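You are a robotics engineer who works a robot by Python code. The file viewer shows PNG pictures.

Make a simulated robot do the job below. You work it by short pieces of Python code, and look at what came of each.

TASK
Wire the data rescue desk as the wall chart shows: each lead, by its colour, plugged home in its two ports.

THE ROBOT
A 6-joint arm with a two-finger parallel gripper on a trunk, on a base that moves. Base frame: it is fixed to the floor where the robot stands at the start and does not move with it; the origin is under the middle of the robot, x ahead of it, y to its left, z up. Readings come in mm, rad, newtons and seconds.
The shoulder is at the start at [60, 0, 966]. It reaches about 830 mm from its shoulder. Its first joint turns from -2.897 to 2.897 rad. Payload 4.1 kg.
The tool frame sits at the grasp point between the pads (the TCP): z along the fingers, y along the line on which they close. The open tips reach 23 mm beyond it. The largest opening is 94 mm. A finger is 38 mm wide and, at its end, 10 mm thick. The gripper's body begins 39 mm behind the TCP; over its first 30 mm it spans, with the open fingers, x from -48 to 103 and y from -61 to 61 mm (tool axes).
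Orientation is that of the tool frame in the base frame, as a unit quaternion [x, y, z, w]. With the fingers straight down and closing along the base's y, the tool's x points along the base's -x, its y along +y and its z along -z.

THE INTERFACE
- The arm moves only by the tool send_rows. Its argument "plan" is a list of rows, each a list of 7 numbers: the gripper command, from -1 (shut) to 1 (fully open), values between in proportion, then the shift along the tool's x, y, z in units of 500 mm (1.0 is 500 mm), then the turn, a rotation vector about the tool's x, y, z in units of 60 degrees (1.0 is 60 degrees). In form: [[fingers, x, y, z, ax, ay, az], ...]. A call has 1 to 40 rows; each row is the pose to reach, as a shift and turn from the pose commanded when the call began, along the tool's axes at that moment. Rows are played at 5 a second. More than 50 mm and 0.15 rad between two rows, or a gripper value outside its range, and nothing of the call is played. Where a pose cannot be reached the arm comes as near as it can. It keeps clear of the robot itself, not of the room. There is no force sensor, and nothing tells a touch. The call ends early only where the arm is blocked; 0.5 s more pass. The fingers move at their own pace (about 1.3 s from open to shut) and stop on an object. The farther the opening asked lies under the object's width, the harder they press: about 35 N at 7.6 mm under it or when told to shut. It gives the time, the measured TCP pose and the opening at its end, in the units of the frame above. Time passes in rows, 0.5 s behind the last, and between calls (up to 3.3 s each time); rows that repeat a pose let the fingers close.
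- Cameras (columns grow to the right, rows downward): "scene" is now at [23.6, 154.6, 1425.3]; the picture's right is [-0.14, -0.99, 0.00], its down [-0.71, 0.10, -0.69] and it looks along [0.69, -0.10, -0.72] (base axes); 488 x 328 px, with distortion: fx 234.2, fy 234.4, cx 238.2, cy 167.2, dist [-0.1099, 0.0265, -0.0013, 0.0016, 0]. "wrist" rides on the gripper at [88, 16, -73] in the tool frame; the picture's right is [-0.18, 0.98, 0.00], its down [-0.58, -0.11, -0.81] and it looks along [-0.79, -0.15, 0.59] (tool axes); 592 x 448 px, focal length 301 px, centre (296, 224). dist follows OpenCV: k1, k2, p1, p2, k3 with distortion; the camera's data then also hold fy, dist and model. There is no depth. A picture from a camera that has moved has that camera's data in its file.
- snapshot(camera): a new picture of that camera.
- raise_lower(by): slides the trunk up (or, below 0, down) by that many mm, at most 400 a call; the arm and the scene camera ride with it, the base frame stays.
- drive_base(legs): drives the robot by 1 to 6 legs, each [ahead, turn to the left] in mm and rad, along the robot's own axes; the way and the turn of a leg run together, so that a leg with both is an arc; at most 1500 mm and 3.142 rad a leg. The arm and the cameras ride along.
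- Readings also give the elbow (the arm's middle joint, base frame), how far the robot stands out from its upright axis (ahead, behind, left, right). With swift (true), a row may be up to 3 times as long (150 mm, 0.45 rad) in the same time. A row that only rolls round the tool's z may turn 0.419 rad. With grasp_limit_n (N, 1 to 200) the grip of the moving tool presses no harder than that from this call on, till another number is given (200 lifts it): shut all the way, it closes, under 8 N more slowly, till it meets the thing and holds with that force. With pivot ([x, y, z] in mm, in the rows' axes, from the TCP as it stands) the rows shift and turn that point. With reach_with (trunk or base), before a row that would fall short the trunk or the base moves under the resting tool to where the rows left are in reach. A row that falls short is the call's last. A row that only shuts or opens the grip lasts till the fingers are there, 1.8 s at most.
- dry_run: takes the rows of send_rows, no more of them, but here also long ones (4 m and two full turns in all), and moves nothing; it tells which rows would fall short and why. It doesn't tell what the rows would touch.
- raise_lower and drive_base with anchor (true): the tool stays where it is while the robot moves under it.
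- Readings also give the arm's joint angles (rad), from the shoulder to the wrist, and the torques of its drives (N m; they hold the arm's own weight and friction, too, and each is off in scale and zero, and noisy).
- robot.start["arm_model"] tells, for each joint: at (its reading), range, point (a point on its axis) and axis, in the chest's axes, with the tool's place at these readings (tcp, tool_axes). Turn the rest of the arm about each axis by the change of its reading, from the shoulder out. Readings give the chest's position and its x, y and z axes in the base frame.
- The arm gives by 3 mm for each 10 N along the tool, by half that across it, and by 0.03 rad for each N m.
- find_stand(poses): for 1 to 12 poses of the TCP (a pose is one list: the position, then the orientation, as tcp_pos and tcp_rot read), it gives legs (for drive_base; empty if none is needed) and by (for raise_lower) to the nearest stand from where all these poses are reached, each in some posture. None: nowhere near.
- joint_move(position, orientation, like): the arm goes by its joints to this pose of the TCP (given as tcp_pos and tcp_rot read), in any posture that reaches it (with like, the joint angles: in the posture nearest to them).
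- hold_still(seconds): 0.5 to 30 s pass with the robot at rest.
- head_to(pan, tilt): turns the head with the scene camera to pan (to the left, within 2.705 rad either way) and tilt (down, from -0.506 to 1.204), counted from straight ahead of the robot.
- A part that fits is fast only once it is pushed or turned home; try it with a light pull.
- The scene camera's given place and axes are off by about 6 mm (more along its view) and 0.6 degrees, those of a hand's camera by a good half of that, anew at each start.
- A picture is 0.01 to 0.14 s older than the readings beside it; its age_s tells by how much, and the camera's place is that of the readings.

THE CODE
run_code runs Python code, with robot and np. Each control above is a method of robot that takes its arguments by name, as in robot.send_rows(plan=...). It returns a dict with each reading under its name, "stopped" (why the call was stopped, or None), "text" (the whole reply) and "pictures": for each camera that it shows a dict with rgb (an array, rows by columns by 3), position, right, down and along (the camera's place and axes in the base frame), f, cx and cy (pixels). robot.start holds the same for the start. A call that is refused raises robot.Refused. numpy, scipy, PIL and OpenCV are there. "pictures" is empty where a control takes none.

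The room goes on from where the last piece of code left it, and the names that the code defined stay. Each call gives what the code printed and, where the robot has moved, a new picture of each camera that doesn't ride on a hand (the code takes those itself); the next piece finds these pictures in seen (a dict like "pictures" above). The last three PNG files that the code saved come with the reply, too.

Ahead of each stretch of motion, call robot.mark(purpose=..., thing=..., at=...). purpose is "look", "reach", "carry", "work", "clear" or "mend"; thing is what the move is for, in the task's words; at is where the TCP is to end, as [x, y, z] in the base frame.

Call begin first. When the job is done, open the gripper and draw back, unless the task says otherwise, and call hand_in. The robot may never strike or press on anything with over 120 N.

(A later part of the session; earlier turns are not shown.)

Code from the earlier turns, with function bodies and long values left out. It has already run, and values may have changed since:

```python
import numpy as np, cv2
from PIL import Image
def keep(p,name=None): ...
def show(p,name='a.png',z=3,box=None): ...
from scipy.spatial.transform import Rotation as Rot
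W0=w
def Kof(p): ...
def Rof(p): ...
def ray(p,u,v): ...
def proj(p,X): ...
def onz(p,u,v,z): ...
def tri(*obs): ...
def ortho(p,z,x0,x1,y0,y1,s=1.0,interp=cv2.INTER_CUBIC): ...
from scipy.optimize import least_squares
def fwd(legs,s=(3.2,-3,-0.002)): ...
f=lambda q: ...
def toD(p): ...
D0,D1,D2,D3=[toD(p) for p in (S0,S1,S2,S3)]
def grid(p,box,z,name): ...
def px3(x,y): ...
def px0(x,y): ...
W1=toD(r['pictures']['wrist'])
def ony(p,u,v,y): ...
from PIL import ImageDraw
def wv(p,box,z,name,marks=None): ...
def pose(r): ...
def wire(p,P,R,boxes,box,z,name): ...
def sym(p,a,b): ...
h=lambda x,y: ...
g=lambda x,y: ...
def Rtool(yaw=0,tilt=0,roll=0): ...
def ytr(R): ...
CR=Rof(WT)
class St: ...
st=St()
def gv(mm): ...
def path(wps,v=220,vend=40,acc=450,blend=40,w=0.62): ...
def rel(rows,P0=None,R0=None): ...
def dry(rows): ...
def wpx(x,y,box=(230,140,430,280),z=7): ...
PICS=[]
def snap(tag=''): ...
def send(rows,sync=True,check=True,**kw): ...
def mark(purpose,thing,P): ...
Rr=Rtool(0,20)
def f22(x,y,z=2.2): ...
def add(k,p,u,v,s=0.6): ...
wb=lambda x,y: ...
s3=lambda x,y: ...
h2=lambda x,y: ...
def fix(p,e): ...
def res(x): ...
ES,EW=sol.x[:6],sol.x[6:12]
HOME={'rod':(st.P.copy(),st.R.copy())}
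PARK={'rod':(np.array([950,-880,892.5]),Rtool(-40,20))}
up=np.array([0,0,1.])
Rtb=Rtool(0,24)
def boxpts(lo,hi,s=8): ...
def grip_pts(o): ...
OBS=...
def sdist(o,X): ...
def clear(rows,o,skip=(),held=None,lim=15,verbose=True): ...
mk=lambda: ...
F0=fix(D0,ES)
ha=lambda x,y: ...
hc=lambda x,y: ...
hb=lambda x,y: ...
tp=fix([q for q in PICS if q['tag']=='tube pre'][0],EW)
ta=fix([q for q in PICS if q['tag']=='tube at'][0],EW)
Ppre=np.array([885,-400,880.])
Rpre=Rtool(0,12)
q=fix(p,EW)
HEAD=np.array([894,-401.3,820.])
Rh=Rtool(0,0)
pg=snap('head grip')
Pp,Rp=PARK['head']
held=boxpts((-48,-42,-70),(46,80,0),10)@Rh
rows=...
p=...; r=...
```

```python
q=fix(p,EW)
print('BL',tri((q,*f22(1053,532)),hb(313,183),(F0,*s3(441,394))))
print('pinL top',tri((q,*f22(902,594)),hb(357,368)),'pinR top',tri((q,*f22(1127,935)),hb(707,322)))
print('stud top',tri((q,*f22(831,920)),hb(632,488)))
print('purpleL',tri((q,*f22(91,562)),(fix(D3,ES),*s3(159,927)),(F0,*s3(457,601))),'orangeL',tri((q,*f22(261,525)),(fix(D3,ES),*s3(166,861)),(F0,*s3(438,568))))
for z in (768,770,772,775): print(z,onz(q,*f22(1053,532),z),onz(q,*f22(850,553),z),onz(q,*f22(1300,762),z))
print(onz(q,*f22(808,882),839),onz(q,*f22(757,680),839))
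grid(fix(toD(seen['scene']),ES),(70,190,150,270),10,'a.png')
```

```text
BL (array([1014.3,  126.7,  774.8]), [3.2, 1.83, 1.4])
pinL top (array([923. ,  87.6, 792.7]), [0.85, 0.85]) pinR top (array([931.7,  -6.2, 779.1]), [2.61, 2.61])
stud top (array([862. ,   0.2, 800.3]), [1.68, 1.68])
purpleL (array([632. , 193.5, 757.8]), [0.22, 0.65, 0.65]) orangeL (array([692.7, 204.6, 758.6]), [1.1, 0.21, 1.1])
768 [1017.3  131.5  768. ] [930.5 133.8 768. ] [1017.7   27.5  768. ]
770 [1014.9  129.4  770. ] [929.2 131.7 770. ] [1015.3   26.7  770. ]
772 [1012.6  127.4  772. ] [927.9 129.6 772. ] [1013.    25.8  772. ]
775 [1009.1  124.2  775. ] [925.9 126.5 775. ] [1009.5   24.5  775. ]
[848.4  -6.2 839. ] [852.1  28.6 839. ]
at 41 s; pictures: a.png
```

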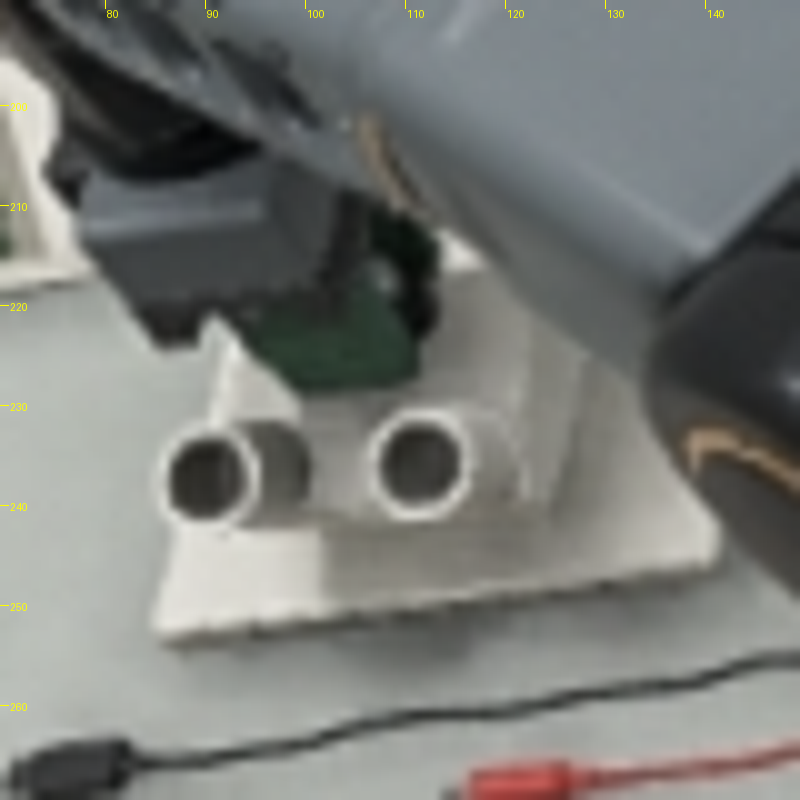

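```python
print(st.r['joint torques'])
PARK['head']=(np.array([829,41,840.]),Rtool(90,0)); Pp,Rp=PARK['head']
r=send(path([(Pp,Rp,-1)],v=50,vend=12)); print(r['joint torques'])
p2=snap('head park'); wv(p2,(0,0,592,448),2.2,'a.png'); print(p2['P'])
q2=fix(p2,EW)
```

```text
[0.44, -25.92, -0.36, -9.22, 0.11, 0.18, 0.03]
t 42.1 rows 3 meas [831.1  41.3 842.2] err [2.1 0.3 2.2] ytr [90.2  0.2 -0.3] rot err [ 0.2 -0.3  0.2] open 29.2
[0.18, -21.29, -0.44, -6.66, 0.16, 0.49, -0.01]
[830.9  40.1 840.8]
at 42 s; pictures: scene, a.png
```

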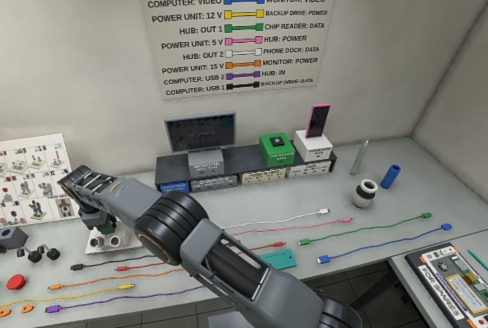

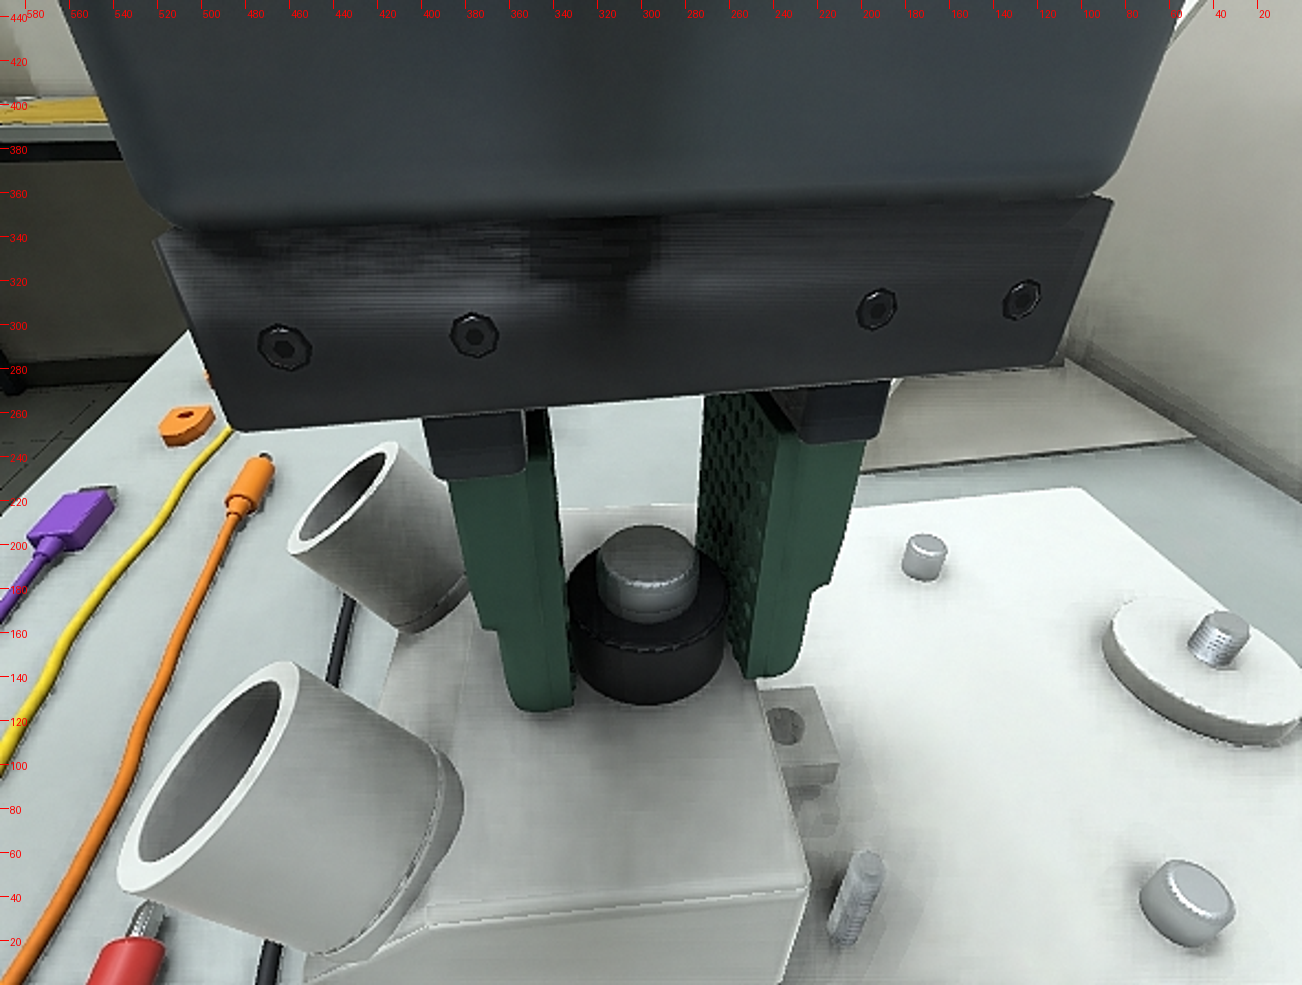

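```python
from scipy import ndimage as ndi
from scipy.optimize import minimize
PORT={'bk data':(-133,772,'u'),'bk pow':(-175,772,'b'),'USB1':(-240,772,'u'),'cvid':(-282,772,'h'),'cpow':(-323,772,'b'),'USB2':(-365,772,'u'),'12V':(-432,772,'b'),'19V':(-474,772,'b'),'15V':(-515,772,'b'),'5V':(-556,772,'b'),
'hpow':(-626,772,'b'),'IN':(-667,772,'u'),'OUT1':(-708,772,'u'),'OUT2':(-750,772,'u'),'mvid':(-262,855,'h'),'mpow':(-303,855,'b'),'chip':(-553,855,'u'),'dock':(-703,855,'u')}
def pproj(p,X):
    c=(X-p['position'])@Rof(p); return np.stack([p['f']*c[...,0]/c[...,2]+p['cx'],p['f']*c[...,1]/c[...,2]+p['cy']],-1)
def face(p,b0,b1,z0,z1,s=4,a=981.):
    bs=b1-(np.arange(int((b1-b0)*s))+.5)/s; zs=z1-(np.arange(int((z1-z0)*s))+.5)/s
    Z,B=np.meshgrid(zs,bs,indexing='ij'); uv=pproj(p,np.stack([np.full_like(B,a),B,Z],-1)).astype(np.float32)
    return cv2.remap(p['rgb'],uv[...,0],uv[...,1],cv2.INTER_CUBIC)
W1['tag']='W1'
T={q['tag']:q for q in PICS}
ims=[]
for tg in ['rod pre','rod at','tube pre','tube at','head pre','head at']:
    q=fix(T[tg],EW); im=Image.fromarray(face(q,-800,-200,745,875,2.4)); d=ImageDraw.Draw(im); d.text((2,2),tg,fill=(255,0,0))
    for k,(b,z,t) in PORT.items(): x,y=(-200-b)*2.4,(875-z)*2.4; d.line([x-3,y,x+3,y],fill=(255,0,255)); d.line([x,y-3,x,y+3],fill=(255,0,255))
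    ims.append(np.array(im))
Image.fromarray(np.vstack(ims[:3])).save('a.png'); Image.fromarray(np.vstack(ims[3:])).save('b.png')
q=fix(T['rod at'],EW); q2=fix(T['head pre'],EW); q3=fix(T['tube at'],EW)
Image.fromarray(np.vstack([np.hstack([face(q,b-15,b+15,z-10,z+10,15) for b,z in[(-553,855),(-750,772),(-626,772)]]),np.hstack([face(q2,b-15,b+15,z-10,z+10,15) for b,z in[(-262,855),(-240,772),(-303,855)]]),np.hstack([face(q3,b-15,b+15,z-10,z+10,15) for b,z in[(-432,772),(-708,772),(-515,772)]])])).save('c.png')
```

```text
at 42 s; pictures: a.png, b.png, c.png
```

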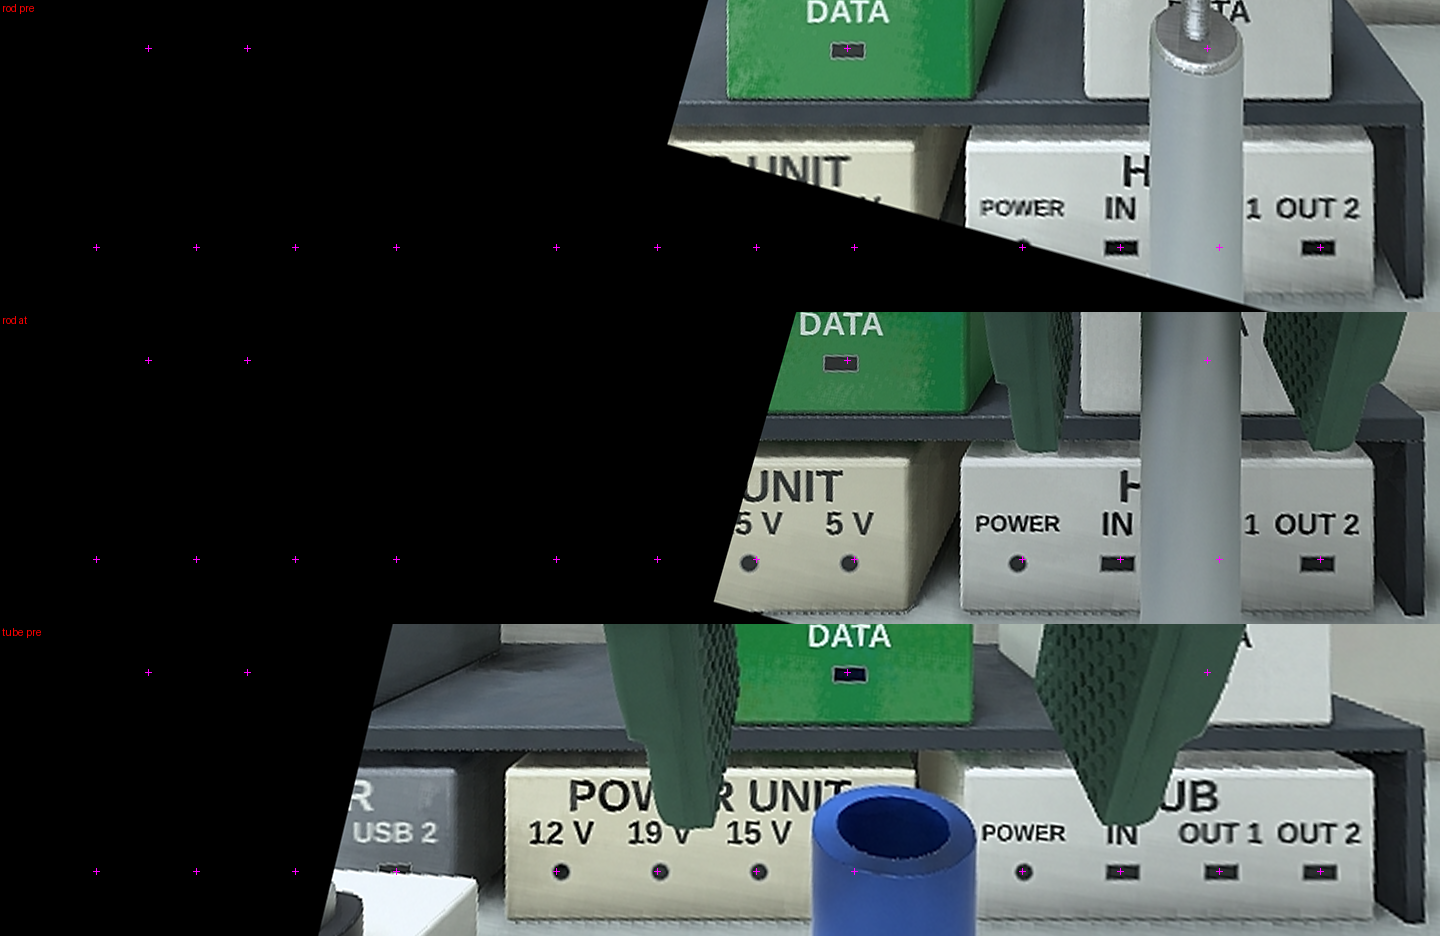

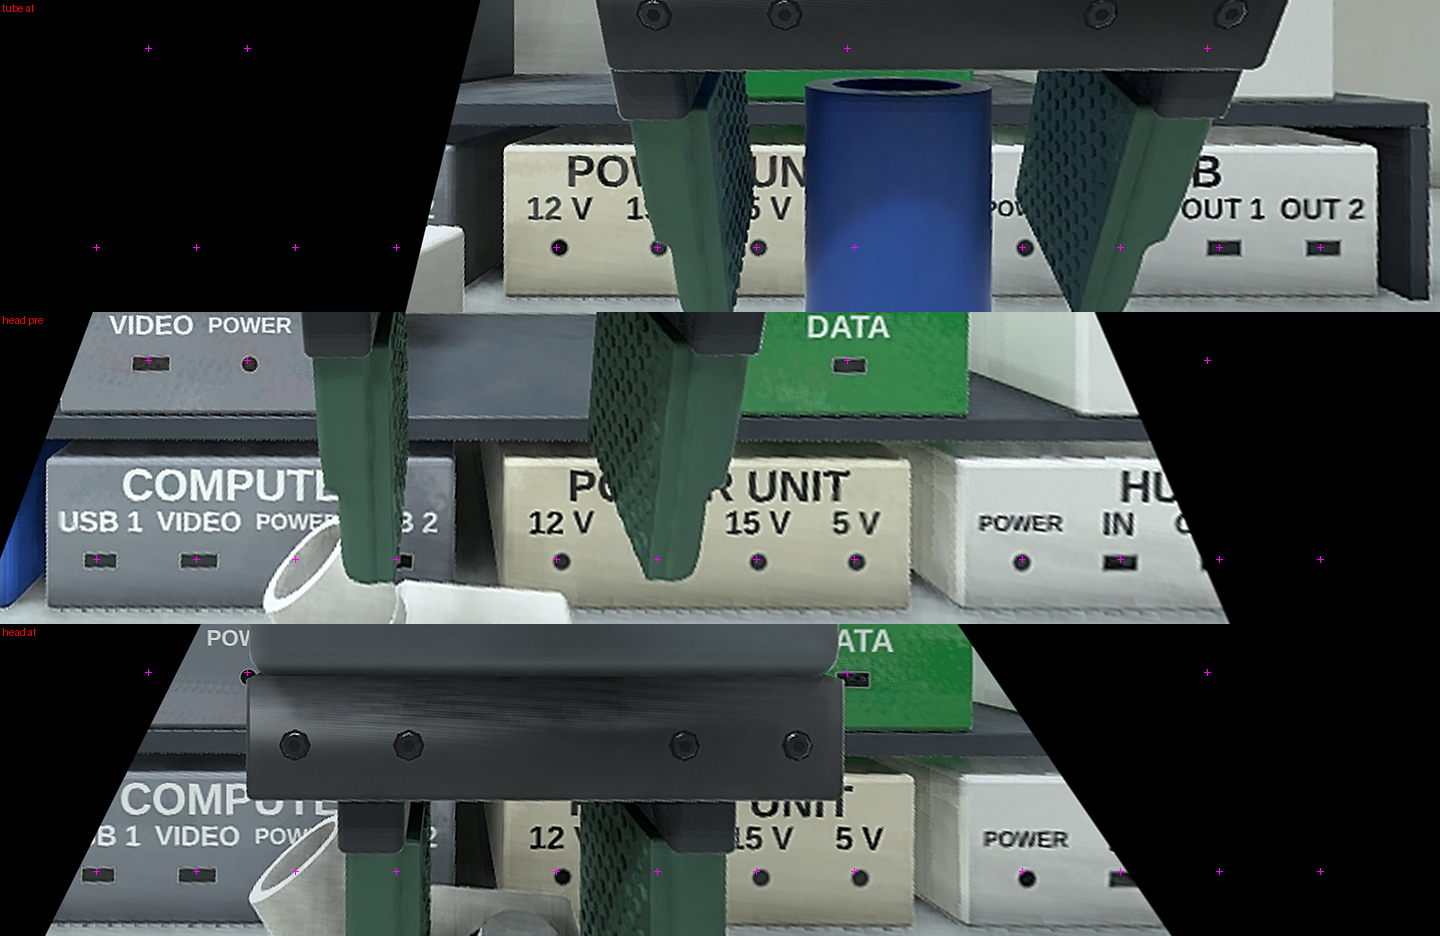

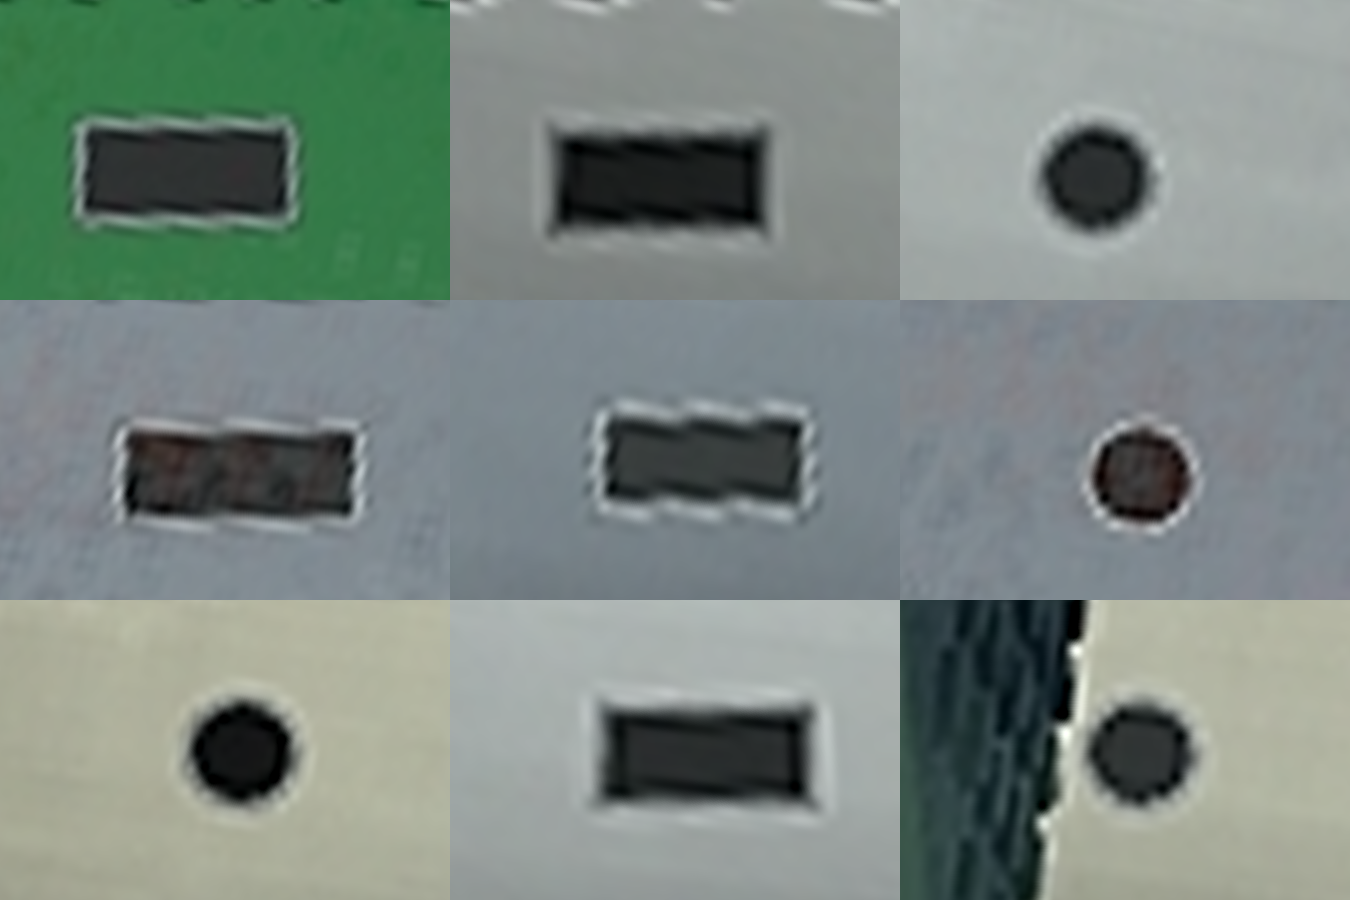

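```python
CPn=np.array([88.,16,-73])
def toolcam(p,e,cp=None):
    q=dict(p); q['position']=(CPn if cp is None else cp).copy(); q['right'],q['down'],q['along']=CR.T
    return fix(q,e)
def planeview(q,O,U,V,w,h,s):
    us=(np.arange(int(w*s))+.5)/s; vs=(np.arange(int(h*s))+.5)/s
    Vv,Uu=np.meshgrid(vs,us,indexing='ij'); X=np.array(O,float)+Uu[...,None]*np.array(U,float)+Vv[...,None]*np.array(V,float)
    uv=pproj(q,X).astype(np.float32); return cv2.remap(q['rgb'],uv[...,0],uv[...,1],cv2.INTER_CUBIC)
def bright(im,g=2.2): return (255*(im/255.)**(1/g)).astype(np.uint8)
rowsim=[]
for tg,o in [('W1',93.7),('tube pre',69.6),('head pre',48.0),('rod park',24.8)]:
    q=toolcam(W1 if tg=='W1' else T[tg],EW)
    L=planeview(q,(19,o/2+18,-40),(0,-1,0),(0,0,1),22,68,8); Rr_=planeview(q,(19,-o/2+4,-40),(0,-1,0),(0,0,1),22,68,8)
    im=Image.fromarray(bright(np.hstack([L,Rr_]),1.6)); d=ImageDraw.Draw(im)
    for x in (18*8,26*8): d.line([x,0,x,20],fill=(255,0,0)); d.line([x,520,x,544],fill=(255,0,0))
    d.line([0,63*8,20,63*8],fill=(255,0,0)); d.line([166,63*8,186,63*8],fill=(255,0,0))
    rowsim.append(np.array(im))
Image.fromarray(np.hstack(rowsim)).save('a.png')
rowsim=[]
for tg,o in [('W1',93.7),('tube pre',69.6),('head pre',48.0)]:
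    q=toolcam(W1 if tg=='W1' else T[tg],EW)
    im=Image.fromarray(bright(planeview(q,(26,-o/2,-35),(-1,0,0),(0,0,1),52,65,9),1.6)); d=ImageDraw.Draw(im); d.rectangle([7*9,0,45*9,58*9],outline=(255,0,0)); rowsim.append(np.array(im))
Image.fromarray(np.hstack(rowsim)).save('b.png')
```

```text
at 42 s; pictures: a.png, b.png
```

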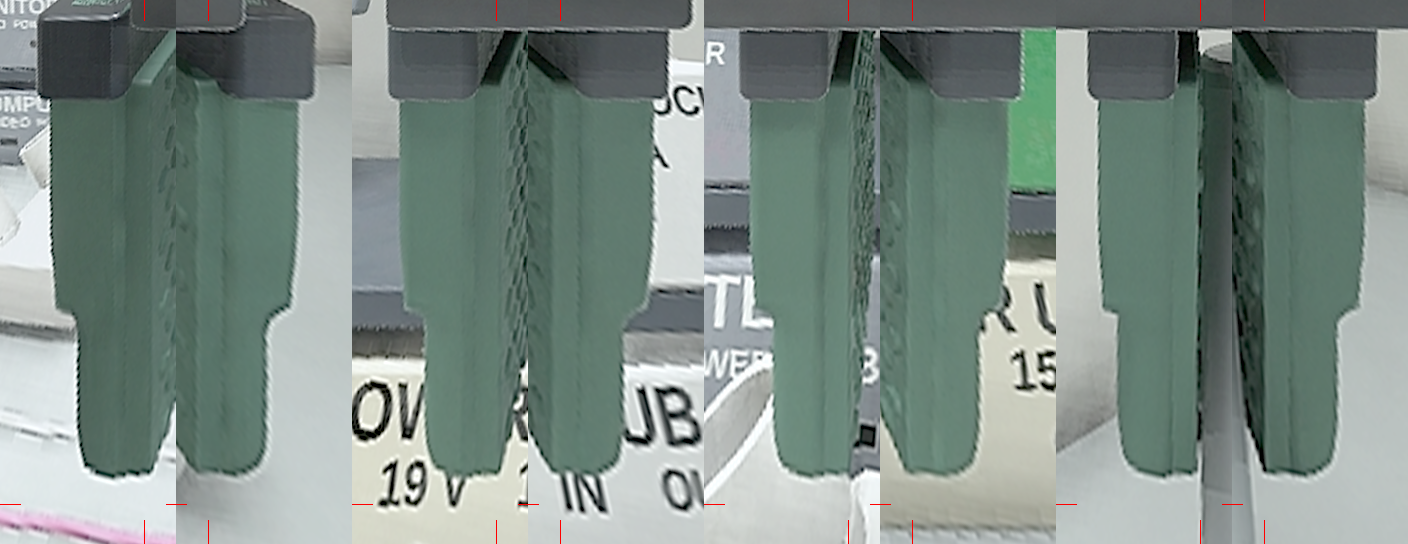

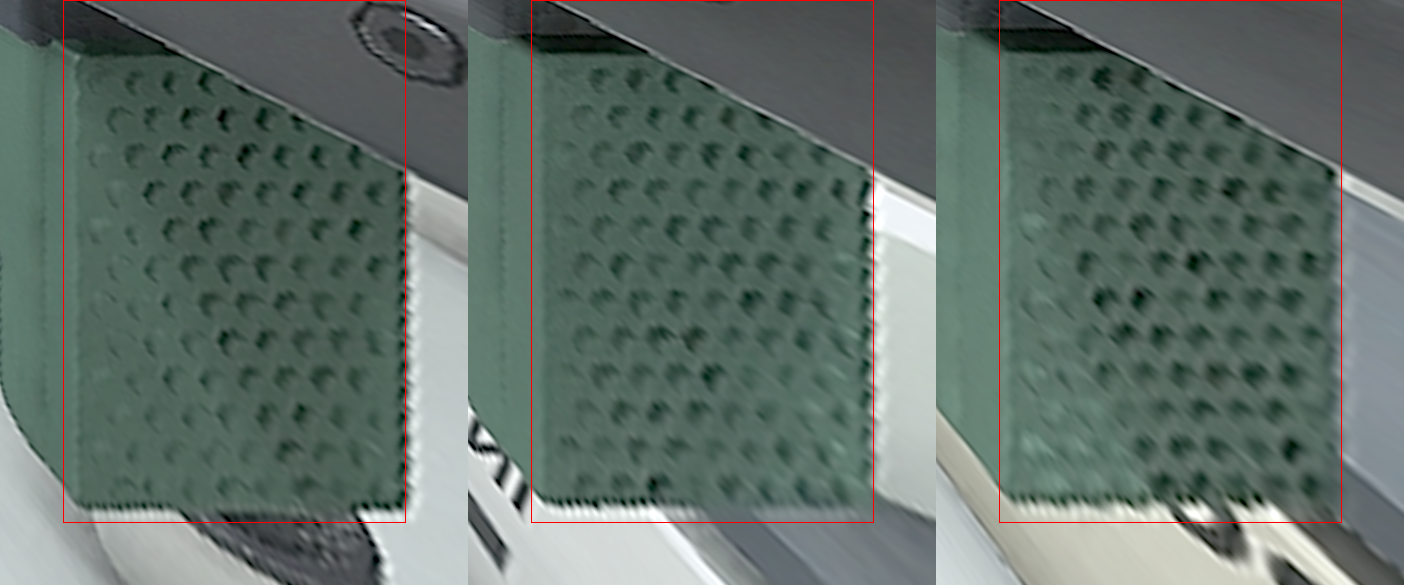

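```python
SZ={'u':(13.6,6.0),'h':(15.4,5.8),'b':(6.9,6.9)}
def gray(im): return im.astype(np.float32)@np.array([.3,.59,.11],np.float32)
def synth(t,s,mx=2.5):
    w,h=SZ[t]; W,H=int(round((w+2*mx)*s/2))*2,int(round((h+2*mx)*s/2))*2
    x=(np.arange(W*4)+.5)/(4*s)-W/(2*s); y=(np.arange(H*4)+.5)/(4*s)-H/(2*s); X,Y=np.meshgrid(x,y)
    m=(np.hypot(X,Y)<w/2) if t=='b' else ((abs(X)<w/2)&(abs(Y)<h/2))
    return cv2.GaussianBlur(cv2.resize(1-m.astype(np.float32),(W,H),interpolation=cv2.INTER_AREA),(0,0),0.3*s)
def patch(q,X,W,H,s):
    im=planeview(q,(X[0],X[1]+W/(2*s),X[2]+H/(2*s)),(0,-1,0),(0,0,-1),(W+.01)/s,(H+.01)/s,s); return im
def match(q,X,tm,s,rad):
    H,W=tm.shape; m=int(rad*s); 
    c=pproj(q,np.array([[X[0],X[1]+i*W/(2*s),X[2]+j*H/(2*s)] for i in(-1,1) for j in(-1,1)]))
    if (X-q['position'])@Rof(q)[:,2]<30 or c.min()<1 or c[:,0].max()>590 or c[:,1].max()>446: return None
    g=gray(patch(q,X,W+2*m,H+2*m,s)); g=cv2.GaussianBlur(g,(0,0),0.15*s); r_=cv2.matchTemplate(g,tm,cv2.TM_CCOEFF_NORMED); j,i=np.unravel_index(r_.argmax(),r_.shape)
    if not(0<i<2*m and 0<j<2*m): return None
    sub=lambda a,b,c:(a-c)/(2*(a-2*b+c))
    di=i-m+sub(*r_[j,i-1:i+2]); dj=j-m+sub(*r_[j-1:j+2,i]); Xm=np.array([X[0],X[1]-di/s,X[2]-dj/s])
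    return pproj(q,Xm),float(r_.max()),Xm
DEV={'bk':['bk data','bk pow'],'comp':['USB1','cvid','cpow','USB2'],'pu':['12V','19V','15V','5V'],'hub':['hpow','IN','OUT1','OUT2'],'mon':['mvid','mpow'],'chipr':['chip'],'dockd':['dock']}
devof={k:d for d,v in DEV.items() for k in v}
LM={k:dict(X=np.array([981.,b,z]),tm=synth(t,6),s=6,dev=devof[k],port=True) for k,(b,z,t) in PORT.items()}
def addlm(name,q,b,z,w,h,dev,s=4,a=981.):
    X=np.array([a,b,z],float); tm=cv2.GaussianBlur(gray(patch(q,X,int(w*s),int(h*s),s)),(0,0),0.15*s); LM[name]=dict(X=X,tm=tm,s=s,dev=dev,port=False)
fq=lambda tg:fix(T[tg],EW)
for nm,tg,b,z,w,h,dv in [('t12','tube at',-428,788,18,13,'pu'),('t12V','tube at',-442,788,13,13,'pu'),('tPO','tube at',-446,804,22,17,'pu'),('tUN','rod at',-529,802,24,17,'pu'),('tIT','rod at',-546,802,18,17,'pu'),('t5','rod at',-549,787,12,13,'pu'),('t5V','rod at',-560,787,12,13,'pu'),('t15','tube pre',-510,788,16,12,'pu'),('t15V','tube pre',-524,788,12,12,'pu'),
 ('tPOW','rod at',-616,787,20,11,'hub'),('tER','rod at',-634,787,16,11,'hub'),('tIN','rod pre',-667,788,15,12,'hub'),('tOU1','tube at',-702,788,20,12,'hub'),('tT1','tube at',-719,788,18,12,'hub'),('tOU2','rod at',-741,787,20,12,'hub'),('tT2','rod at',-758,787,18,12,'hub'),('tH','rod pre',-672,804,12,15,'hub'),('tB','tube at',-705,804,12,16,'hub'),
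 ('tUSB','head pre',-233,787,20,12,'comp'),('tB1','head pre',-251,787,17,12,'comp'),('tVI','head pre',-274,787,20,12,'comp'),('tEO','head pre',-292,787,17,12,'comp'),('tCO','head pre',-262,802,26,17,'comp'),('tMP','head pre',-288,802,26,17,'comp'),('tUT','head pre',-314,802,24,17,'comp'),('tSB2','tube pre',-368,788,30,12,'comp'),
 ('tmVI','head pre',-254,869.5,20,12,'mon'),('tmEO','head pre',-272,869.5,17,12,'mon'),('tmPO','head pre',-295,869.5,20,11,'mon'),('tmER','head pre',-313,869.5,18,11,'mon'),
 ('tcDA','rod at',-542,870,20,13,'chipr'),('tcTA','rod at',-560,870,19,13,'chipr'),('tcCH','tube pre',-518,884,24,13,'chipr'),('tcRE','tube pre',-552,884,24,13,'chipr'),('tcER','tube pre',-586,884,24,13,'chipr'),('tdPH','rod pre',-667,884,22,13,'dockd'),('tdCK','rod pre',-738,884,22,13,'dockd')]:
    addlm(nm,fq(tg),b,z,w,h,dv)
def detect(q,rad=4,thr=0.88):
    o={}
    for k,l in LM.items():
        m=match(q,l['X'],l['tm'],l['s'],rad)
        if m and m[1]>(thr if not l['port'] else thr): o[k]=m
    return o
USE=['rod pre','rod at','rod grip','tube pre','tube at','head pre','head at','head grip']
for tg in USE:
    T[tg]['det']=detect(fq(tg),4.5,0.85); print(tg,{k:(round(v[1],2),*np.round(v[2][1:]-LM[k]['X'][1:],1).tolist()) for k,v in T[tg]['det'].items()})
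```

```text
rod pre {'OUT2': (0.99, 0.6, -0.3), 'tPOW': (0.85, -2.0, 1.5), 'tER': (0.87, -1.9, 1.5), 'tIN': (1.0, 0.0, 0.0), 'tOU2': (0.92, -0.4, 1.7), 'tT2': (0.92, -0.2, 1.7), 'tH': (1.0, -0.0, -0.0), 'tcDA': (0.95, -2.9, 0.2), 'tcTA': (0.96, -2.7, 0.2), 'tcCH': (0.95, 0.6, -0.0), 'tcRE': (0.95, 0.6, 0.0), 'tcER': (0.93, 0.6, 0.0), 'tdPH': (1.0, 0.0, -0.0), 'tdCK': (1.0, -0.0, -0.0)}
rod at {'15V': (0.99, 2.8, -1.8), '5V': (0.99, 2.1, -1.8), 'hpow': (0.99, 1.9, -1.9), 'IN': (0.98, 1.2, -2.0), 'OUT2': (0.98, 1.0, -2.1), 'chip': (0.86, 2.6, -1.5), 'tUN': (1.0, -0.0, -0.0), 'tIT': (1.0, 0.0, -0.0), 't5': (1.0, 0.0, 0.0), 't5V': (1.0, 0.0, 0.0), 't15V': (0.97, 3.8, -1.2), 'tPOW': (1.0, 0.0, -0.0), 'tER': (1.0, -0.0, 0.0), 'tIN': (0.94, 1.4, -1.5), 'tOU2': (1.0, -0.0, 0.0), 'tT2': (1.0, -0.0, 0.0), 'tH': (0.86, 1.4, -1.3), 'tcTA': (1.0, -0.0, 0.0), 'tcRE': (0.94, 3.5, 0.0), 'tcER': (0.94, 3.0, 0.0), 'tdPH': (0.87, 1.4, -0.2)}
rod grip {'15V': (0.99, 0.0, -1.1), '5V': (0.99, -0.5, -1.1), 'hpow': (0.99, -0.4, -1.1), 'IN': (0.98, -1.0, -1.1), 'OUT2': (0.98, -1.0, -1.0), 'chip': (0.85, 0.1, -1.1), 'tIT': (0.99, -2.6, 0.5), 't5': (0.97, -2.6, 0.6), 't5V': (0.98, -2.6, 0.6), 't15V': (0.96, 1.0, -0.7), 'tPOW': (0.96, -2.3, 0.7), 'tER': (0.93, -2.2, 0.8), 'tIN': (0.94, -0.7, -0.7), 'tOU2': (0.93, -1.9, 1.0), 'tT2': (0.92, -1.8, 1.0), 'tcTA': (0.98, -2.4, 0.3), 'tcER': (0.94, 0.8, 0.3)}
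tube pre {'12V': (0.99, -1.9, -0.3), '19V': (0.99, -1.1, -0.3), '15V': (0.99, -1.3, -0.4), 'hpow': (0.99, -0.7, -0.5), 'IN': (0.99, -0.9, -0.5), 'OUT1': (0.98, -1.0, -0.5), 'OUT2': (0.98, -0.0, -0.6), 't12': (0.94, -0.7, -0.1), 't12V': (0.97, -0.7, -0.0), 'tPO': (0.96, -0.7, -0.2), 'tUN': (0.92, -3.6, 0.9), 't15': (1.0, -0.0, 0.0), 't15V': (1.0, 0.0, -0.0), 'tPOW': (0.94, -2.5, 1.2), 'tER': (0.9, -2.3, 1.1), 'tOU1': (0.86, 1.0, -0.1), 'tT1': (0.91, 1.0, -0.1), 'tOU2': (0.93, -0.9, 1.3), 'tT2': (0.93, -0.7, 1.2), 'tB': (0.93, 1.0, -0.2), 'tSB2': (1.0, -0.0, -0.0), 'tcDA': (0.95, -3.5, 0.1), 'tcTA': (0.93, -3.3, 0.1), 'tcCH': (1.0, -0.0, -0.0), 'tcRE': (1.0, 0.0, -0.0), 'tcER': (1.0, -0.0, -0.0), 'tdCK': (0.9, -0.6, -0.2)}
tube at {'12V': (0.99, -1.1, -0.2), '15V': (0.85, -1.4, -0.3), 'hpow': (0.9, -1.0, -0.5), 'OUT1': (0.98, -2.1, -0.4), 'OUT2': (0.98, -1.4, -0.5), 't12': (1.0, -0.0, 0.0), 't12V': (1.0, 0.0, 0.0), 'tPO': (1.0, 0.0, 0.0), 't15V': (0.98, 0.2, 0.1), 'tOU1': (1.0, -0.0, 0.0), 'tT1': (1.0, -0.0, 0.0), 'tOU2': (0.94, -2.2, 1.4), 'tT2': (0.95, -2.1, 1.3), 'tB': (1.0, 0.0, 0.0)}
head pre {'USB1': (0.89, -1.9, -0.7), 'cvid': (0.93, -1.0, -0.8), '12V': (0.99, -2.1, -1.1), '15V': (0.98, -1.1, -1.3), '5V': (0.99, -1.0, -1.3), 'hpow': (0.98, 0.2, -1.5), 'IN': (0.98, 0.2, -1.6), 'mvid': (0.95, -0.9, -1.7), 'mpow': (0.89, -1.1, -1.8), 't12': (0.94, -0.7, -0.9), 't12V': (0.96, -0.6, -0.8), 'tUN': (0.94, -3.1, -0.2), 'tIT': (0.93, -2.9, -0.2), 't5': (0.95, -2.7, 0.2), 't5V': (0.94, -2.5, 0.2), 't15': (0.94, 0.5, -0.9), 't15V': (0.97, 0.6, -0.9), 'tER': (0.86, -1.1, 0.1), 'tIN': (0.97, 0.9, -1.5), 'tH': (0.95, 0.8, -1.5), 'tUSB': (1.0, -0.0, -0.0), 'tB1': (1.0, 0.0, -0.0), 'tVI': (1.0, 0.0, -0.0), 'tEO': (1.0, -0.0, -0.0), 'tCO': (1.0, 0.0, -0.0), 'tMP': (1.0, -0.0, -0.0),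 'tUT': (1.0, -0.0, -0.0), 'tmVI': (1.0, 0.0, 0.0), 'tmEO': (1.0, -0.0, 0.0), 'tmPO': (1.0, 0.0, -0.0), 'tmER': (1.0, -0.0, 0.0), 'tcDA': (0.95, -3.2, -1.2), 'tcTA': (0.94, -2.9, -1.3), 'tcER': (0.96, 0.5, -1.5)}
head at {'cvid': (0.93, -0.2, -1.8), '12V': (0.99, -2.5, -2.5), '15V': (0.99, -2.1, -2.8), '5V': (0.99, -2.4, -3.0), 'hpow': (0.99, -2.0, -3.3), 't12': (0.95, -1.1, -2.2), 't5': (0.94, -4.1, -1.3), 't5V': (0.97, -4.0, -1.3), 't15V': (0.96, -0.6, -2.4), 'tPOW': (0.86, -3.4, -1.5), 'tER': (0.88, -3.3, -1.6), 'tVI': (0.97, 0.7, -0.9), 'tEO': (0.94, 0.6, -1.0), 'tMP': (0.97, 0.6, -0.9), 'tmPO': (0.94, 0.5, -0.4), 'tcTA': (0.95, -4.3, -2.0)}
head grip {'cvid': (0.93, 0.0, -0.4), '15V': (0.99, -0.9, -1.0), '5V': (0.99, -0.9, -1.1), 'hpow': (0.99, -0.0, -1.3), 't5': (0.95, -2.6, 0.5), 't5V': (0.96, -2.4, 0.5), 't15': (0.94, 0.7, -0.6), 't15V': (0.97, 0.8, -0.8), 'tPOW': (0.86, -1.5, 0.3), 'tER': (0.87, -1.3, 0.4), 'tB1': (0.94, 1.0, 0.3), 'tVI': (0.95, 1.0, 0.4), 'tEO': (0.94, 0.9, 0.4), 'tMP': (0.97, 0.9, 0.4), 'tmPO': (0.93, 0.9, 0.7), 'tcTA': (0.95, -2.7, -0.7)}
at 42 s; pictures: none, as the robot has not moved
```

```python
CMD={'rod pre':(np.array([918,-678.,903])-Rr[:,2]*70,Rr),'rod at':HOME['rod'],'rod grip':HOME['rod'],'tube pre':(np.array([876,-558.,830])-Rtb[:,2]*70,Rtb),'tube at':HOME['tube'],'head pre':(Ppre,Rpre),'head at':HOME['head'],'head grip':HOME['head']}
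for k,(a_,b_) in CMD.items(): T[k]['Pc'],T[k]['Rc']=a_,b_
def rv(v): return Rot.from_rotvec(v).as_matrix()
# hand-eye: HE = [cam pos in tool (3), rotvec in cam frame (3)]
HE=np.r_[CPn+CR@EW[:3],EW[3:]]
def camat(p,P_,R_,he=None):
    he=HE if he is None else he
    q=dict(p); q['position']=P_+R_@he[:3]; q['right'],q['down'],q['along']=(R_@CR@rv(he[3:])).T; return q
def fastproj(P_,R_,he,X):
    c=(X-(P_+R_@he[:3]))@(R_@CR@rv(he[3:])); return np.stack([301.3*c[:,0]/c[:,2]+296,301.3*c[:,1]/c[:,2]+224],1)
FO=np.array([981.,-450,772])
def BA(pics,he0,sig_he=(2,1,2,.006,.006,.006),sp=0.7,sr=0.003,extra=None,verbose=True):
    ks=[k for k in LM if any(k in p_['det'] for p_ in pics)]; devs=list(DEV); n=len(ks); ki={k:i for i,k in enumerate(ks)}
    di=np.array([devs.index(LM[k]['dev']) for k in ks])
    ob=[(np.array([ki[k] for k in p_['det']]),np.array([v[0] for v in p_['det'].values()]),np.array([0.2 if LM[k]['port'] else 0.25 for k in p_['det']])) for p_ in pics]
    low=[ki[k] for k in ks if k in PORT and PORT[k][1]<800]; hi=[ki[k] for k in ks if k in PORT and PORT[k][1]>800]
    def unpack(x):
        he=x[:6]; fr=x[6:10]; dd=x[10:17]; bz=x[17:17+2*n].reshape(-1,2); ec=x[17+2*n:].reshape(-1,6)
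        L=np.c_[dd[di],bz-FO[1:]]; X=L@rv(fr[1:]).T+FO+[fr[0],0,0]; return he,fr,dd,bz,ec,X
    def res(x):
        he,fr,dd,bz,ec,X=unpack(x); out=[]
        for p_,(idx,uv,sg),e in zip(pics,ob,ec):
            out.append(((fastproj(p_['Pc']+e[:3],rv(e[3:])@p_['Rc'],he,X[idx])-uv)/sg[:,None]).ravel())
            out.append(e/(np.array([sp]*3+[sr]*3)*p_.get('loose',1)))
        out+= [(he-he0)/np.array(sig_he),dd/0.3,fr[1:]/[.002,.002,.02],(bz[low,1]-bz[low,1].mean())/0.05,(bz[hi,1]-bz[hi,1].mean())/0.1]
        if extra: out.append(extra(he))
        return np.concatenate(out)
    x0=np.r_[HE,np.zeros(11),np.array([LM[k]['X'][1:] for k in ks]).ravel(),np.zeros(6*len(pics))]
    s=least_squares(res,x0,x_scale='jac',loss='soft_l1',f_scale=2); he,fr,dd,bz,ec,X=unpack(s.x)
    if verbose:
        np.set_printoptions(precision=2,suppress=True)
        print('cost',s.cost,len(s.fun),'he',he[:3],np.degrees(he[3:]),'face',fr[0],np.degrees(fr[1:]),'dev',dd)
        for p_,(idx,uv,sg),e in zip(pics,ob,ec):
            rr=fastproj(p_['Pc']+e[:3],rv(e[3:])@p_['Rc'],he,X[idx])-uv; print(p_['tag'],len(idx),'rms %.2f'%np.sqrt((rr**2).mean()),e[:3],np.degrees(e[3:]))
    return he,fr,dd,dict(zip(ks,X)),ec
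HE0=HE.copy()
he,fr,dd,XL,ec=BA([T[k] for k in USE],HE0)
for k in PORT:
    if k in XL: print(k,XL[k])
```

```text
cost 25.056834833676493 395 he [ 92.73  15.3  -74.  ] [-1.04 -0.21 -0.35] face -7.506543575435746 [ 0.    0.08 -0.18] dev [-0.    0.12  0.22  0.23 -0.1  -0.34 -0.15]
rod pre 14 rms 0.05 [-0.7   0.33  0.55] [-0.01  0.05  0.02]
rod at 21 rms 0.07 [ 0.46  0.69 -0.53] [-0.03 -0.06 -0.06]
rod grip 17 rms 0.07 [ 0.29 -0.52 -0.23] [ 0.05 -0.1  -0.06]
tube pre 27 rms 0.04 [ 0.06  0.28 -0.16] [-0.08  0.13  0.06]
tube at 14 rms 0.10 [ 0.16 -0.76 -0.54] [ 0.01  0.05 -0.04]
head pre 34 rms 0.06 [-0.73  0.58 -0.03] [-0.1   0.06  0.19]
head at 16 rms 0.07 [ 0.23 -0.32  0.04] [ 0.07 -0.1  -0.08]
head grip 16 rms 0.07 [ 0.11 -0.28  1.1 ] [ 0.01 -0.13 -0.07]
USB1 [ 974.27 -244.07  772.56]
cvid [ 974.14 -284.97  772.56]
12V [ 973.76 -435.81  772.55]
19V [ 973.63 -476.76  772.54]
15V [ 973.5  -517.77  772.53]
5V [ 973.37 -558.69  772.53]
hpow [ 973.15 -627.59  772.52]
IN [ 973.02 -668.59  772.52]
OUT1 [ 972.89 -709.62  772.53]
OUT2 [ 972.76 -750.54  772.51]
mvid [ 974.1  -264.67  854.41]
mpow [ 973.97 -305.75  854.4 ]
chip [ 972.94 -555.03  854.4 ]
at 42 s; pictures: none, as the robot has not moved
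```

```python
def tproj(he,X): return fastproj(np.zeros(3),np.eye(3),he,np.atleast_2d(np.array(X,float)))
def edge_pts(p,he,A,B,n=12,rad=6,minc=12):
    g=cv2.GaussianBlur(gray(p['rgb']),(0,0),0.7); out=[]
    a_,b_=tproj(he,[A,B]); t=(b_-a_)/np.linalg.norm(b_-a_); nr=np.array([-t[1],t[0]]); ss=np.arange(-rad,rad+.01,.25)
    for f_ in np.linspace(0,1,n):
        c=a_+(b_-a_)*f_; pr=np.mean([ndi.map_coordinates(g,(c+t*k+ss[:,None]*nr).T[::-1],order=1) for k in(-2,-1,0,1,2)],0)
        d=np.abs(ndi.gaussian_filter1d(pr,2,order=1))*4; i=d.argmax()
        if 0<i<len(d)-1 and d[i]>minc: out.append(c+nr*(ss[i]+.25*(d[i-1]-d[i+1])/(2*(d[i-1]-2*d[i]+d[i+1]))))
    return np.array(out).reshape(-1,2)
hf=HE0.copy(); hf[:3]+=[0.8,0,2]
W0t=dict(W0,tag='W0')
FE=[]
for p_,o in [(W0t,93.7),(W1,93.7),(T['tube pre'],69.6),(T['tube at'],69.6),(T['rod pre'],60.2),(T['rod at'],60.2),(T['head pre'],48.0),(T['head at'],39.1)]:
    for sgn in(-1,1):
        if sgn>0 and o<60: continue
        y=sgn*o/2
        FE.append((p_,'far',sgn,o,edge_pts(p_,hf,(-18.4,y,-8),(-18.4,y,19),rad=3)))
        FE.append((p_,'tip',sgn,o,edge_pts(p_,hf,(14,y,23),(-14,y,23),rad=3)))
for p_,o in [(W0t,93.7),(W1,93.7),(T['tube pre'],69.6),(T['rod pre'],60.2),(T['head pre'],48.0),(T['head at'],39.1),(T['rod park'],24.8),(T['tube park'],37.8)]:
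    for sgn in(-1,1): FE.append((p_,'out',sgn,o,edge_pts(p_,hf,(18,sgn*(o/2+12),-23),(18,sgn*(o/2+12),-10),n=6,rad=4)))
for p_,o in [(T['head park pre'],29.2),(T['head park'],29.2)]: FE.append((p_,'near',1,o,edge_pts(p_,hf,(18.4,o/2,-22),(18.4,o/2,-2),rad=3)))
def ldist(he,A,B,uv):
    a_,b_=tproj(he,[A,B]); t=(b_-a_)/np.linalg.norm(b_-a_); return (uv-a_)@np.array([-t[1],t[0]])
def fres(he,g):
    w,zt,c,xo,dy=g; out=[]
    for p_,kind,sgn,o,uv in FE:
        if not len(uv): continue
        y=sgn*(o/2+dy)
        A,B={'far':((-w,y,-8),(-w,y,19)),'tip':((14,y,zt),(-14,y,zt)),'out':((xo,y+sgn*c,-23),(xo,y+sgn*c,-10)),'near':((w,y,-22),(w,y,0))}[kind]
        out.append(ldist(he,A,B,uv))
    return out
def ff(x): return np.r_[np.concatenate(fres(x[:6],x[6:]))/0.4,(x[3:6]-he[3:])/0.003,(x[6:]-[18.4,23,12,18,0])/[.3,.05,2,.5,.5]]
s=least_squares(ff,np.r_[hf,18.4,23,12,18,0],x_scale='jac',loss='soft_l1')
print(s.x[:3],np.degrees(s.x[3:6]),s.x[6:])
for (p_,kind,sgn,o,uv),rr in zip([f for f in FE if len(f[4])],fres(s.x[:6],s.x[6:])): print(p_['tag'],kind,sgn,len(rr),'%.2f %.2f'%(np.median(rr),rr.std()),end=' | ')
```

```text
[ 89.55  15.86 -72.07] [-0.78 -0.14 -0.12] [18.37 23.   13.21 17.96 -0.03]
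W0 far -1 2 0.69 0.04 | W0 far 1 12 0.28 0.23 | W0 tip 1 7 -0.27 0.32 | W1 far -1 12 0.30 0.05 | W1 tip -1 8 -0.31 0.21 | W1 far 1 11 0.25 0.35 | W1 tip 1 12 -0.26 0.22 | tube pre far -1 12 -0.07 0.08 | tube pre tip -1 9 0.16 0.09 | tube pre far 1 12 0.43 0.51 | tube pre tip 1 8 -0.01 0.33 | tube at far -1 7 -0.04 0.06 | tube at tip -1 12 0.16 0.53 | tube at far 1 8 -0.55 1.23 | tube at tip 1 12 -0.04 0.26 | rod pre far -1 12 0.03 0.08 | rod pre tip -1 12 -0.02 0.12 | rod pre far 1 12 -0.13 0.42 | rod pre tip 1 7 0.42 0.10 | rod at far -1 12 0.03 0.58 | rod at tip -1 9 -0.02 0.04 | rod at far 1 12 -0.14 0.42 | rod at tip 1 8 0.40 0.12 | head pre far -1 11 -0.23 0.14 | head pre tip -1 11 0.12 0.20 | head at far -1 12 -0.27 0.73 | head at tip -1 12 -0.01 0.76 | W0 out -1 5 -0.19 0.05 | W0 out 1 6 0.01 0.05 | W1 out -1 6 -0.18 0.02 | W1 out 1 6 -0.02 0.06 | tube pre out -1 5 -0.16 0.02 | tube pre out 1 3 0.05 0.02 | rod pre out -1 6 0.05 0.02 | rod pre out 1 6 -0.28 0.10 | head pre out -1 3 0.25 0.05 | head pre out 1 5 -0.07 0.06 | head at out -1 6 0.23 0.05 | head at out 1 6 -0.15 0.02 | rod park out 1 6 0.34 0.04 | tube park out -1 2 0.12 0.01 | tube park out 1 6 0.26 0.04 | head park pre near 1 11 -0.04 0.55 | head park near 1 12 -0.04 0.54 |
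at 42 s; pictures: none, as the robot has not moved
```

```python
GF=s.x[6:].copy(); HEF=s.x[:6].copy()
def extra(he_): 
    r_=np.concatenate(fres(he_,GF))/0.4; return np.sign(r_)*np.sqrt(2*(np.sqrt(1+r_**2)-1))*0.6
HE=HEF.copy()
he,fr,dd,XL,ec=BA([T[k] for k in USE],HEF,extra=extra)
HE=he.copy()
def applymap(XL,fr):
    global FR,FN
    FR=rv(fr[1:]); FN=FR[:,0]
    # unseen landmarks follow the nearest seen one
    old={k:LM[k]['X'].copy() for k in LM}
    for k in LM:
        if k in XL: LM[k]['X']=XL[k].copy(); LM[k]['seen']=True
    for k in LM:
        if k not in XL:
            c=[j for j in XL if LM[j]['port']]; j=min(c,key=lambda j:np.linalg.norm(old[j]-old[k])); LM[k]['X']=old[k]+XL[j]-old[j]
applymap(XL,fr)
for k in PORT: print(k,LM[k]['X'],k in XL)
```

```text
cost 71.83987577084415 769 he [ 89.68  15.88 -71.84] [-0.9  -0.14 -0.16] face -4.366181863744727 [ 0.11  0.13 -0.19] dev [ 0.    0.12  0.19  0.19 -0.1  -0.31 -0.11]
rod pre 14 rms 0.05 [-0.64  0.15  0.04] [-0.1   0.06  0.03]
rod at 21 rms 0.07 [ 0.37  0.72 -1.05] [-0.11 -0.05 -0.06]
rod grip 17 rms 0.07 [ 0.21 -0.48 -0.75] [-0.04 -0.09 -0.06]
tube pre 27 rms 0.04 [-0.11  0.17 -0.45] [-0.17  0.15  0.06]
tube at 14 rms 0.10 [-0.13 -0.67 -0.84] [-0.08  0.09 -0.05]
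head pre 34 rms 0.06 [-0.77  0.54  0.53] [-0.21  0.01  0.2 ]
head at 16 rms 0.08 [ 0.56 -0.22  1.22] [-0.04 -0.16 -0.03]
head grip 16 rms 0.08 [ 0.44 -0.19  2.3 ] [-0.09 -0.18 -0.02]
bk data [ 977.43 -136.2   771.68] False
bk pow [ 977.43 -178.2   771.68] False
USB1 [ 977.43 -243.2   771.68] True
cvid [ 977.3  -284.09  771.6 ] True
cpow [ 977.3  -325.09  771.6 ] False
USB2 [ 976.87 -367.84  771.3 ] False
12V [ 976.87 -434.84  771.3 ] True
19V [ 976.74 -475.79  771.21] True
15V [ 976.6  -516.77  771.13] True
5V [ 976.47 -557.67  771.05] True
hpow [ 976.24 -626.54  770.91] True
IN [ 976.11 -667.51  770.82] True
OUT1 [ 975.97 -708.49  770.75] True
OUT2 [ 975.84 -749.37  770.66] True
mvid [ 977.33 -263.95  853.45] True
mpow [ 977.19 -305.02  853.37] True
chip [ 976.17 -554.22  852.89] True
dock [ 975.97 -703.49  853.75] False
at 42 s; pictures: none, as the robot has not moved
```

```python
C0=FO+[fr[0],0,0]
def reb(P_,R_=None):
    P2=FR.T@(np.array(P_,float)-C0)+C0
    return P2 if R_ is None else (P2,FR.T@R_)
st.P,st.R=reb(st.P,st.R)
for D_ in (HOME,PARK):
    for k in D_: D_[k]=reb(*D_[k])
for k in LM: LM[k]['X']=reb(LM[k]['X'])
for k in CMD: T[k]['Pc'],T[k]['Rc']=reb(T[k]['Pc'],T[k]['Rc'])
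FR=np.eye(3)
print({k:LM[k]['X'] for k in PORT}); print(st.P,ytr(st.R))
_snap=snap
def snap(tag=''):
    p=_snap(tag); p['Pc'],p['Rc']=st.P.copy(),st.R.copy(); T[tag]=p; p['c']=camat(p,st.P,st.R); return p
for k in('rack','mon','chipr','dock'): OBS[k]=('box',(976.5,)+tuple(OBS[k][1][1:]),OBS[k][2])
OBS['head']=('box',(748,-10,772),(875,92,845))
Pp,Rp=st.P.copy(),st.R.copy()
mark('clear','microscope head',Pp+up*55)
r=send([(st.P,st.R,gv(39))])
ZT=750.5
TILT=20
Ppre=np.array([808,-196,ZT+28+50]); Rpre=Rtool(90,TILT)
rows=path([(Pp+up*50,Rp,gv(39)),(np.array([815,-100,890.]),Rtool(90,10),gv(32)),(Ppre+np.array([0,-5,25]),Rpre,gv(32)),(Ppre,Rpre,gv(32))],blend=35)
clear(rows,39,lim=20)
mark('reach','white lead, first plug',Ppre-up*50)
r=send(rows)
p=snap('whiteL pre'); wv(p,(0,0,592,448),2.2,'a.png')
Image.fromarray(ortho(p['c'],ZT+9,770,850,-240,-130,12)).save('b.png')
```

```text
{'bk data': array([ 976.41, -136.2 ,  771.05]), 'bk pow': array([ 976.55, -178.2 ,  771.13]), 'USB1': array([ 976.76, -243.2 ,  771.26]), 'cvid': array([ 976.76, -284.09,  771.27]), 'cpow': array([ 976.89, -325.09,  771.35]), 'USB2': array([ 976.6 , -367.85,  771.14]), '12V': array([ 976.82, -434.85,  771.27]), '19V': array([ 976.82, -475.79,  771.26]), '15V': array([ 976.82, -516.77,  771.26]), '5V': array([ 976.82, -557.67,  771.26]), 'hpow': array([ 976.82, -626.54,  771.26]), 'IN': array([ 976.82, -667.51,  771.26]), 'OUT1': array([ 976.82, -708.5 ,  771.27]), 'OUT2': array([ 976.82, -749.37,  771.26]), 'mvid': array([ 976.54, -263.79,  853.08]), 'mpow': array([ 976.54, -304.86,  853.08]), 'chip': array([ 976.33, -554.06,  853.1 ]), 'dock': array([ 976.62, -703.33,  854.26])}
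[827.25  40.65 838.69] [90.19 -0.12 -0.13]
t 42.8 rows 1 meas [830.56  41.18 841.3 ] err [3.31 0.53 2.61] ytr [90.22  0.2  -0.28] rot err [ 0.31 -0.15  0.03] open 38.9
near: {('fing', 'head'): (-24.0, 1), ('fing', 'pegs'): (18.1, 1)}
t 45.3 rows 10 meas [ 808.87 -195.56  828.8 ] err [0.87 0.44 0.3 ] ytr [89.77 20.14 -0.01] rot err [ 0.14 -0.01 -0.23] open 32.4
at 45 s; pictures: scene, a.png, b.png
```

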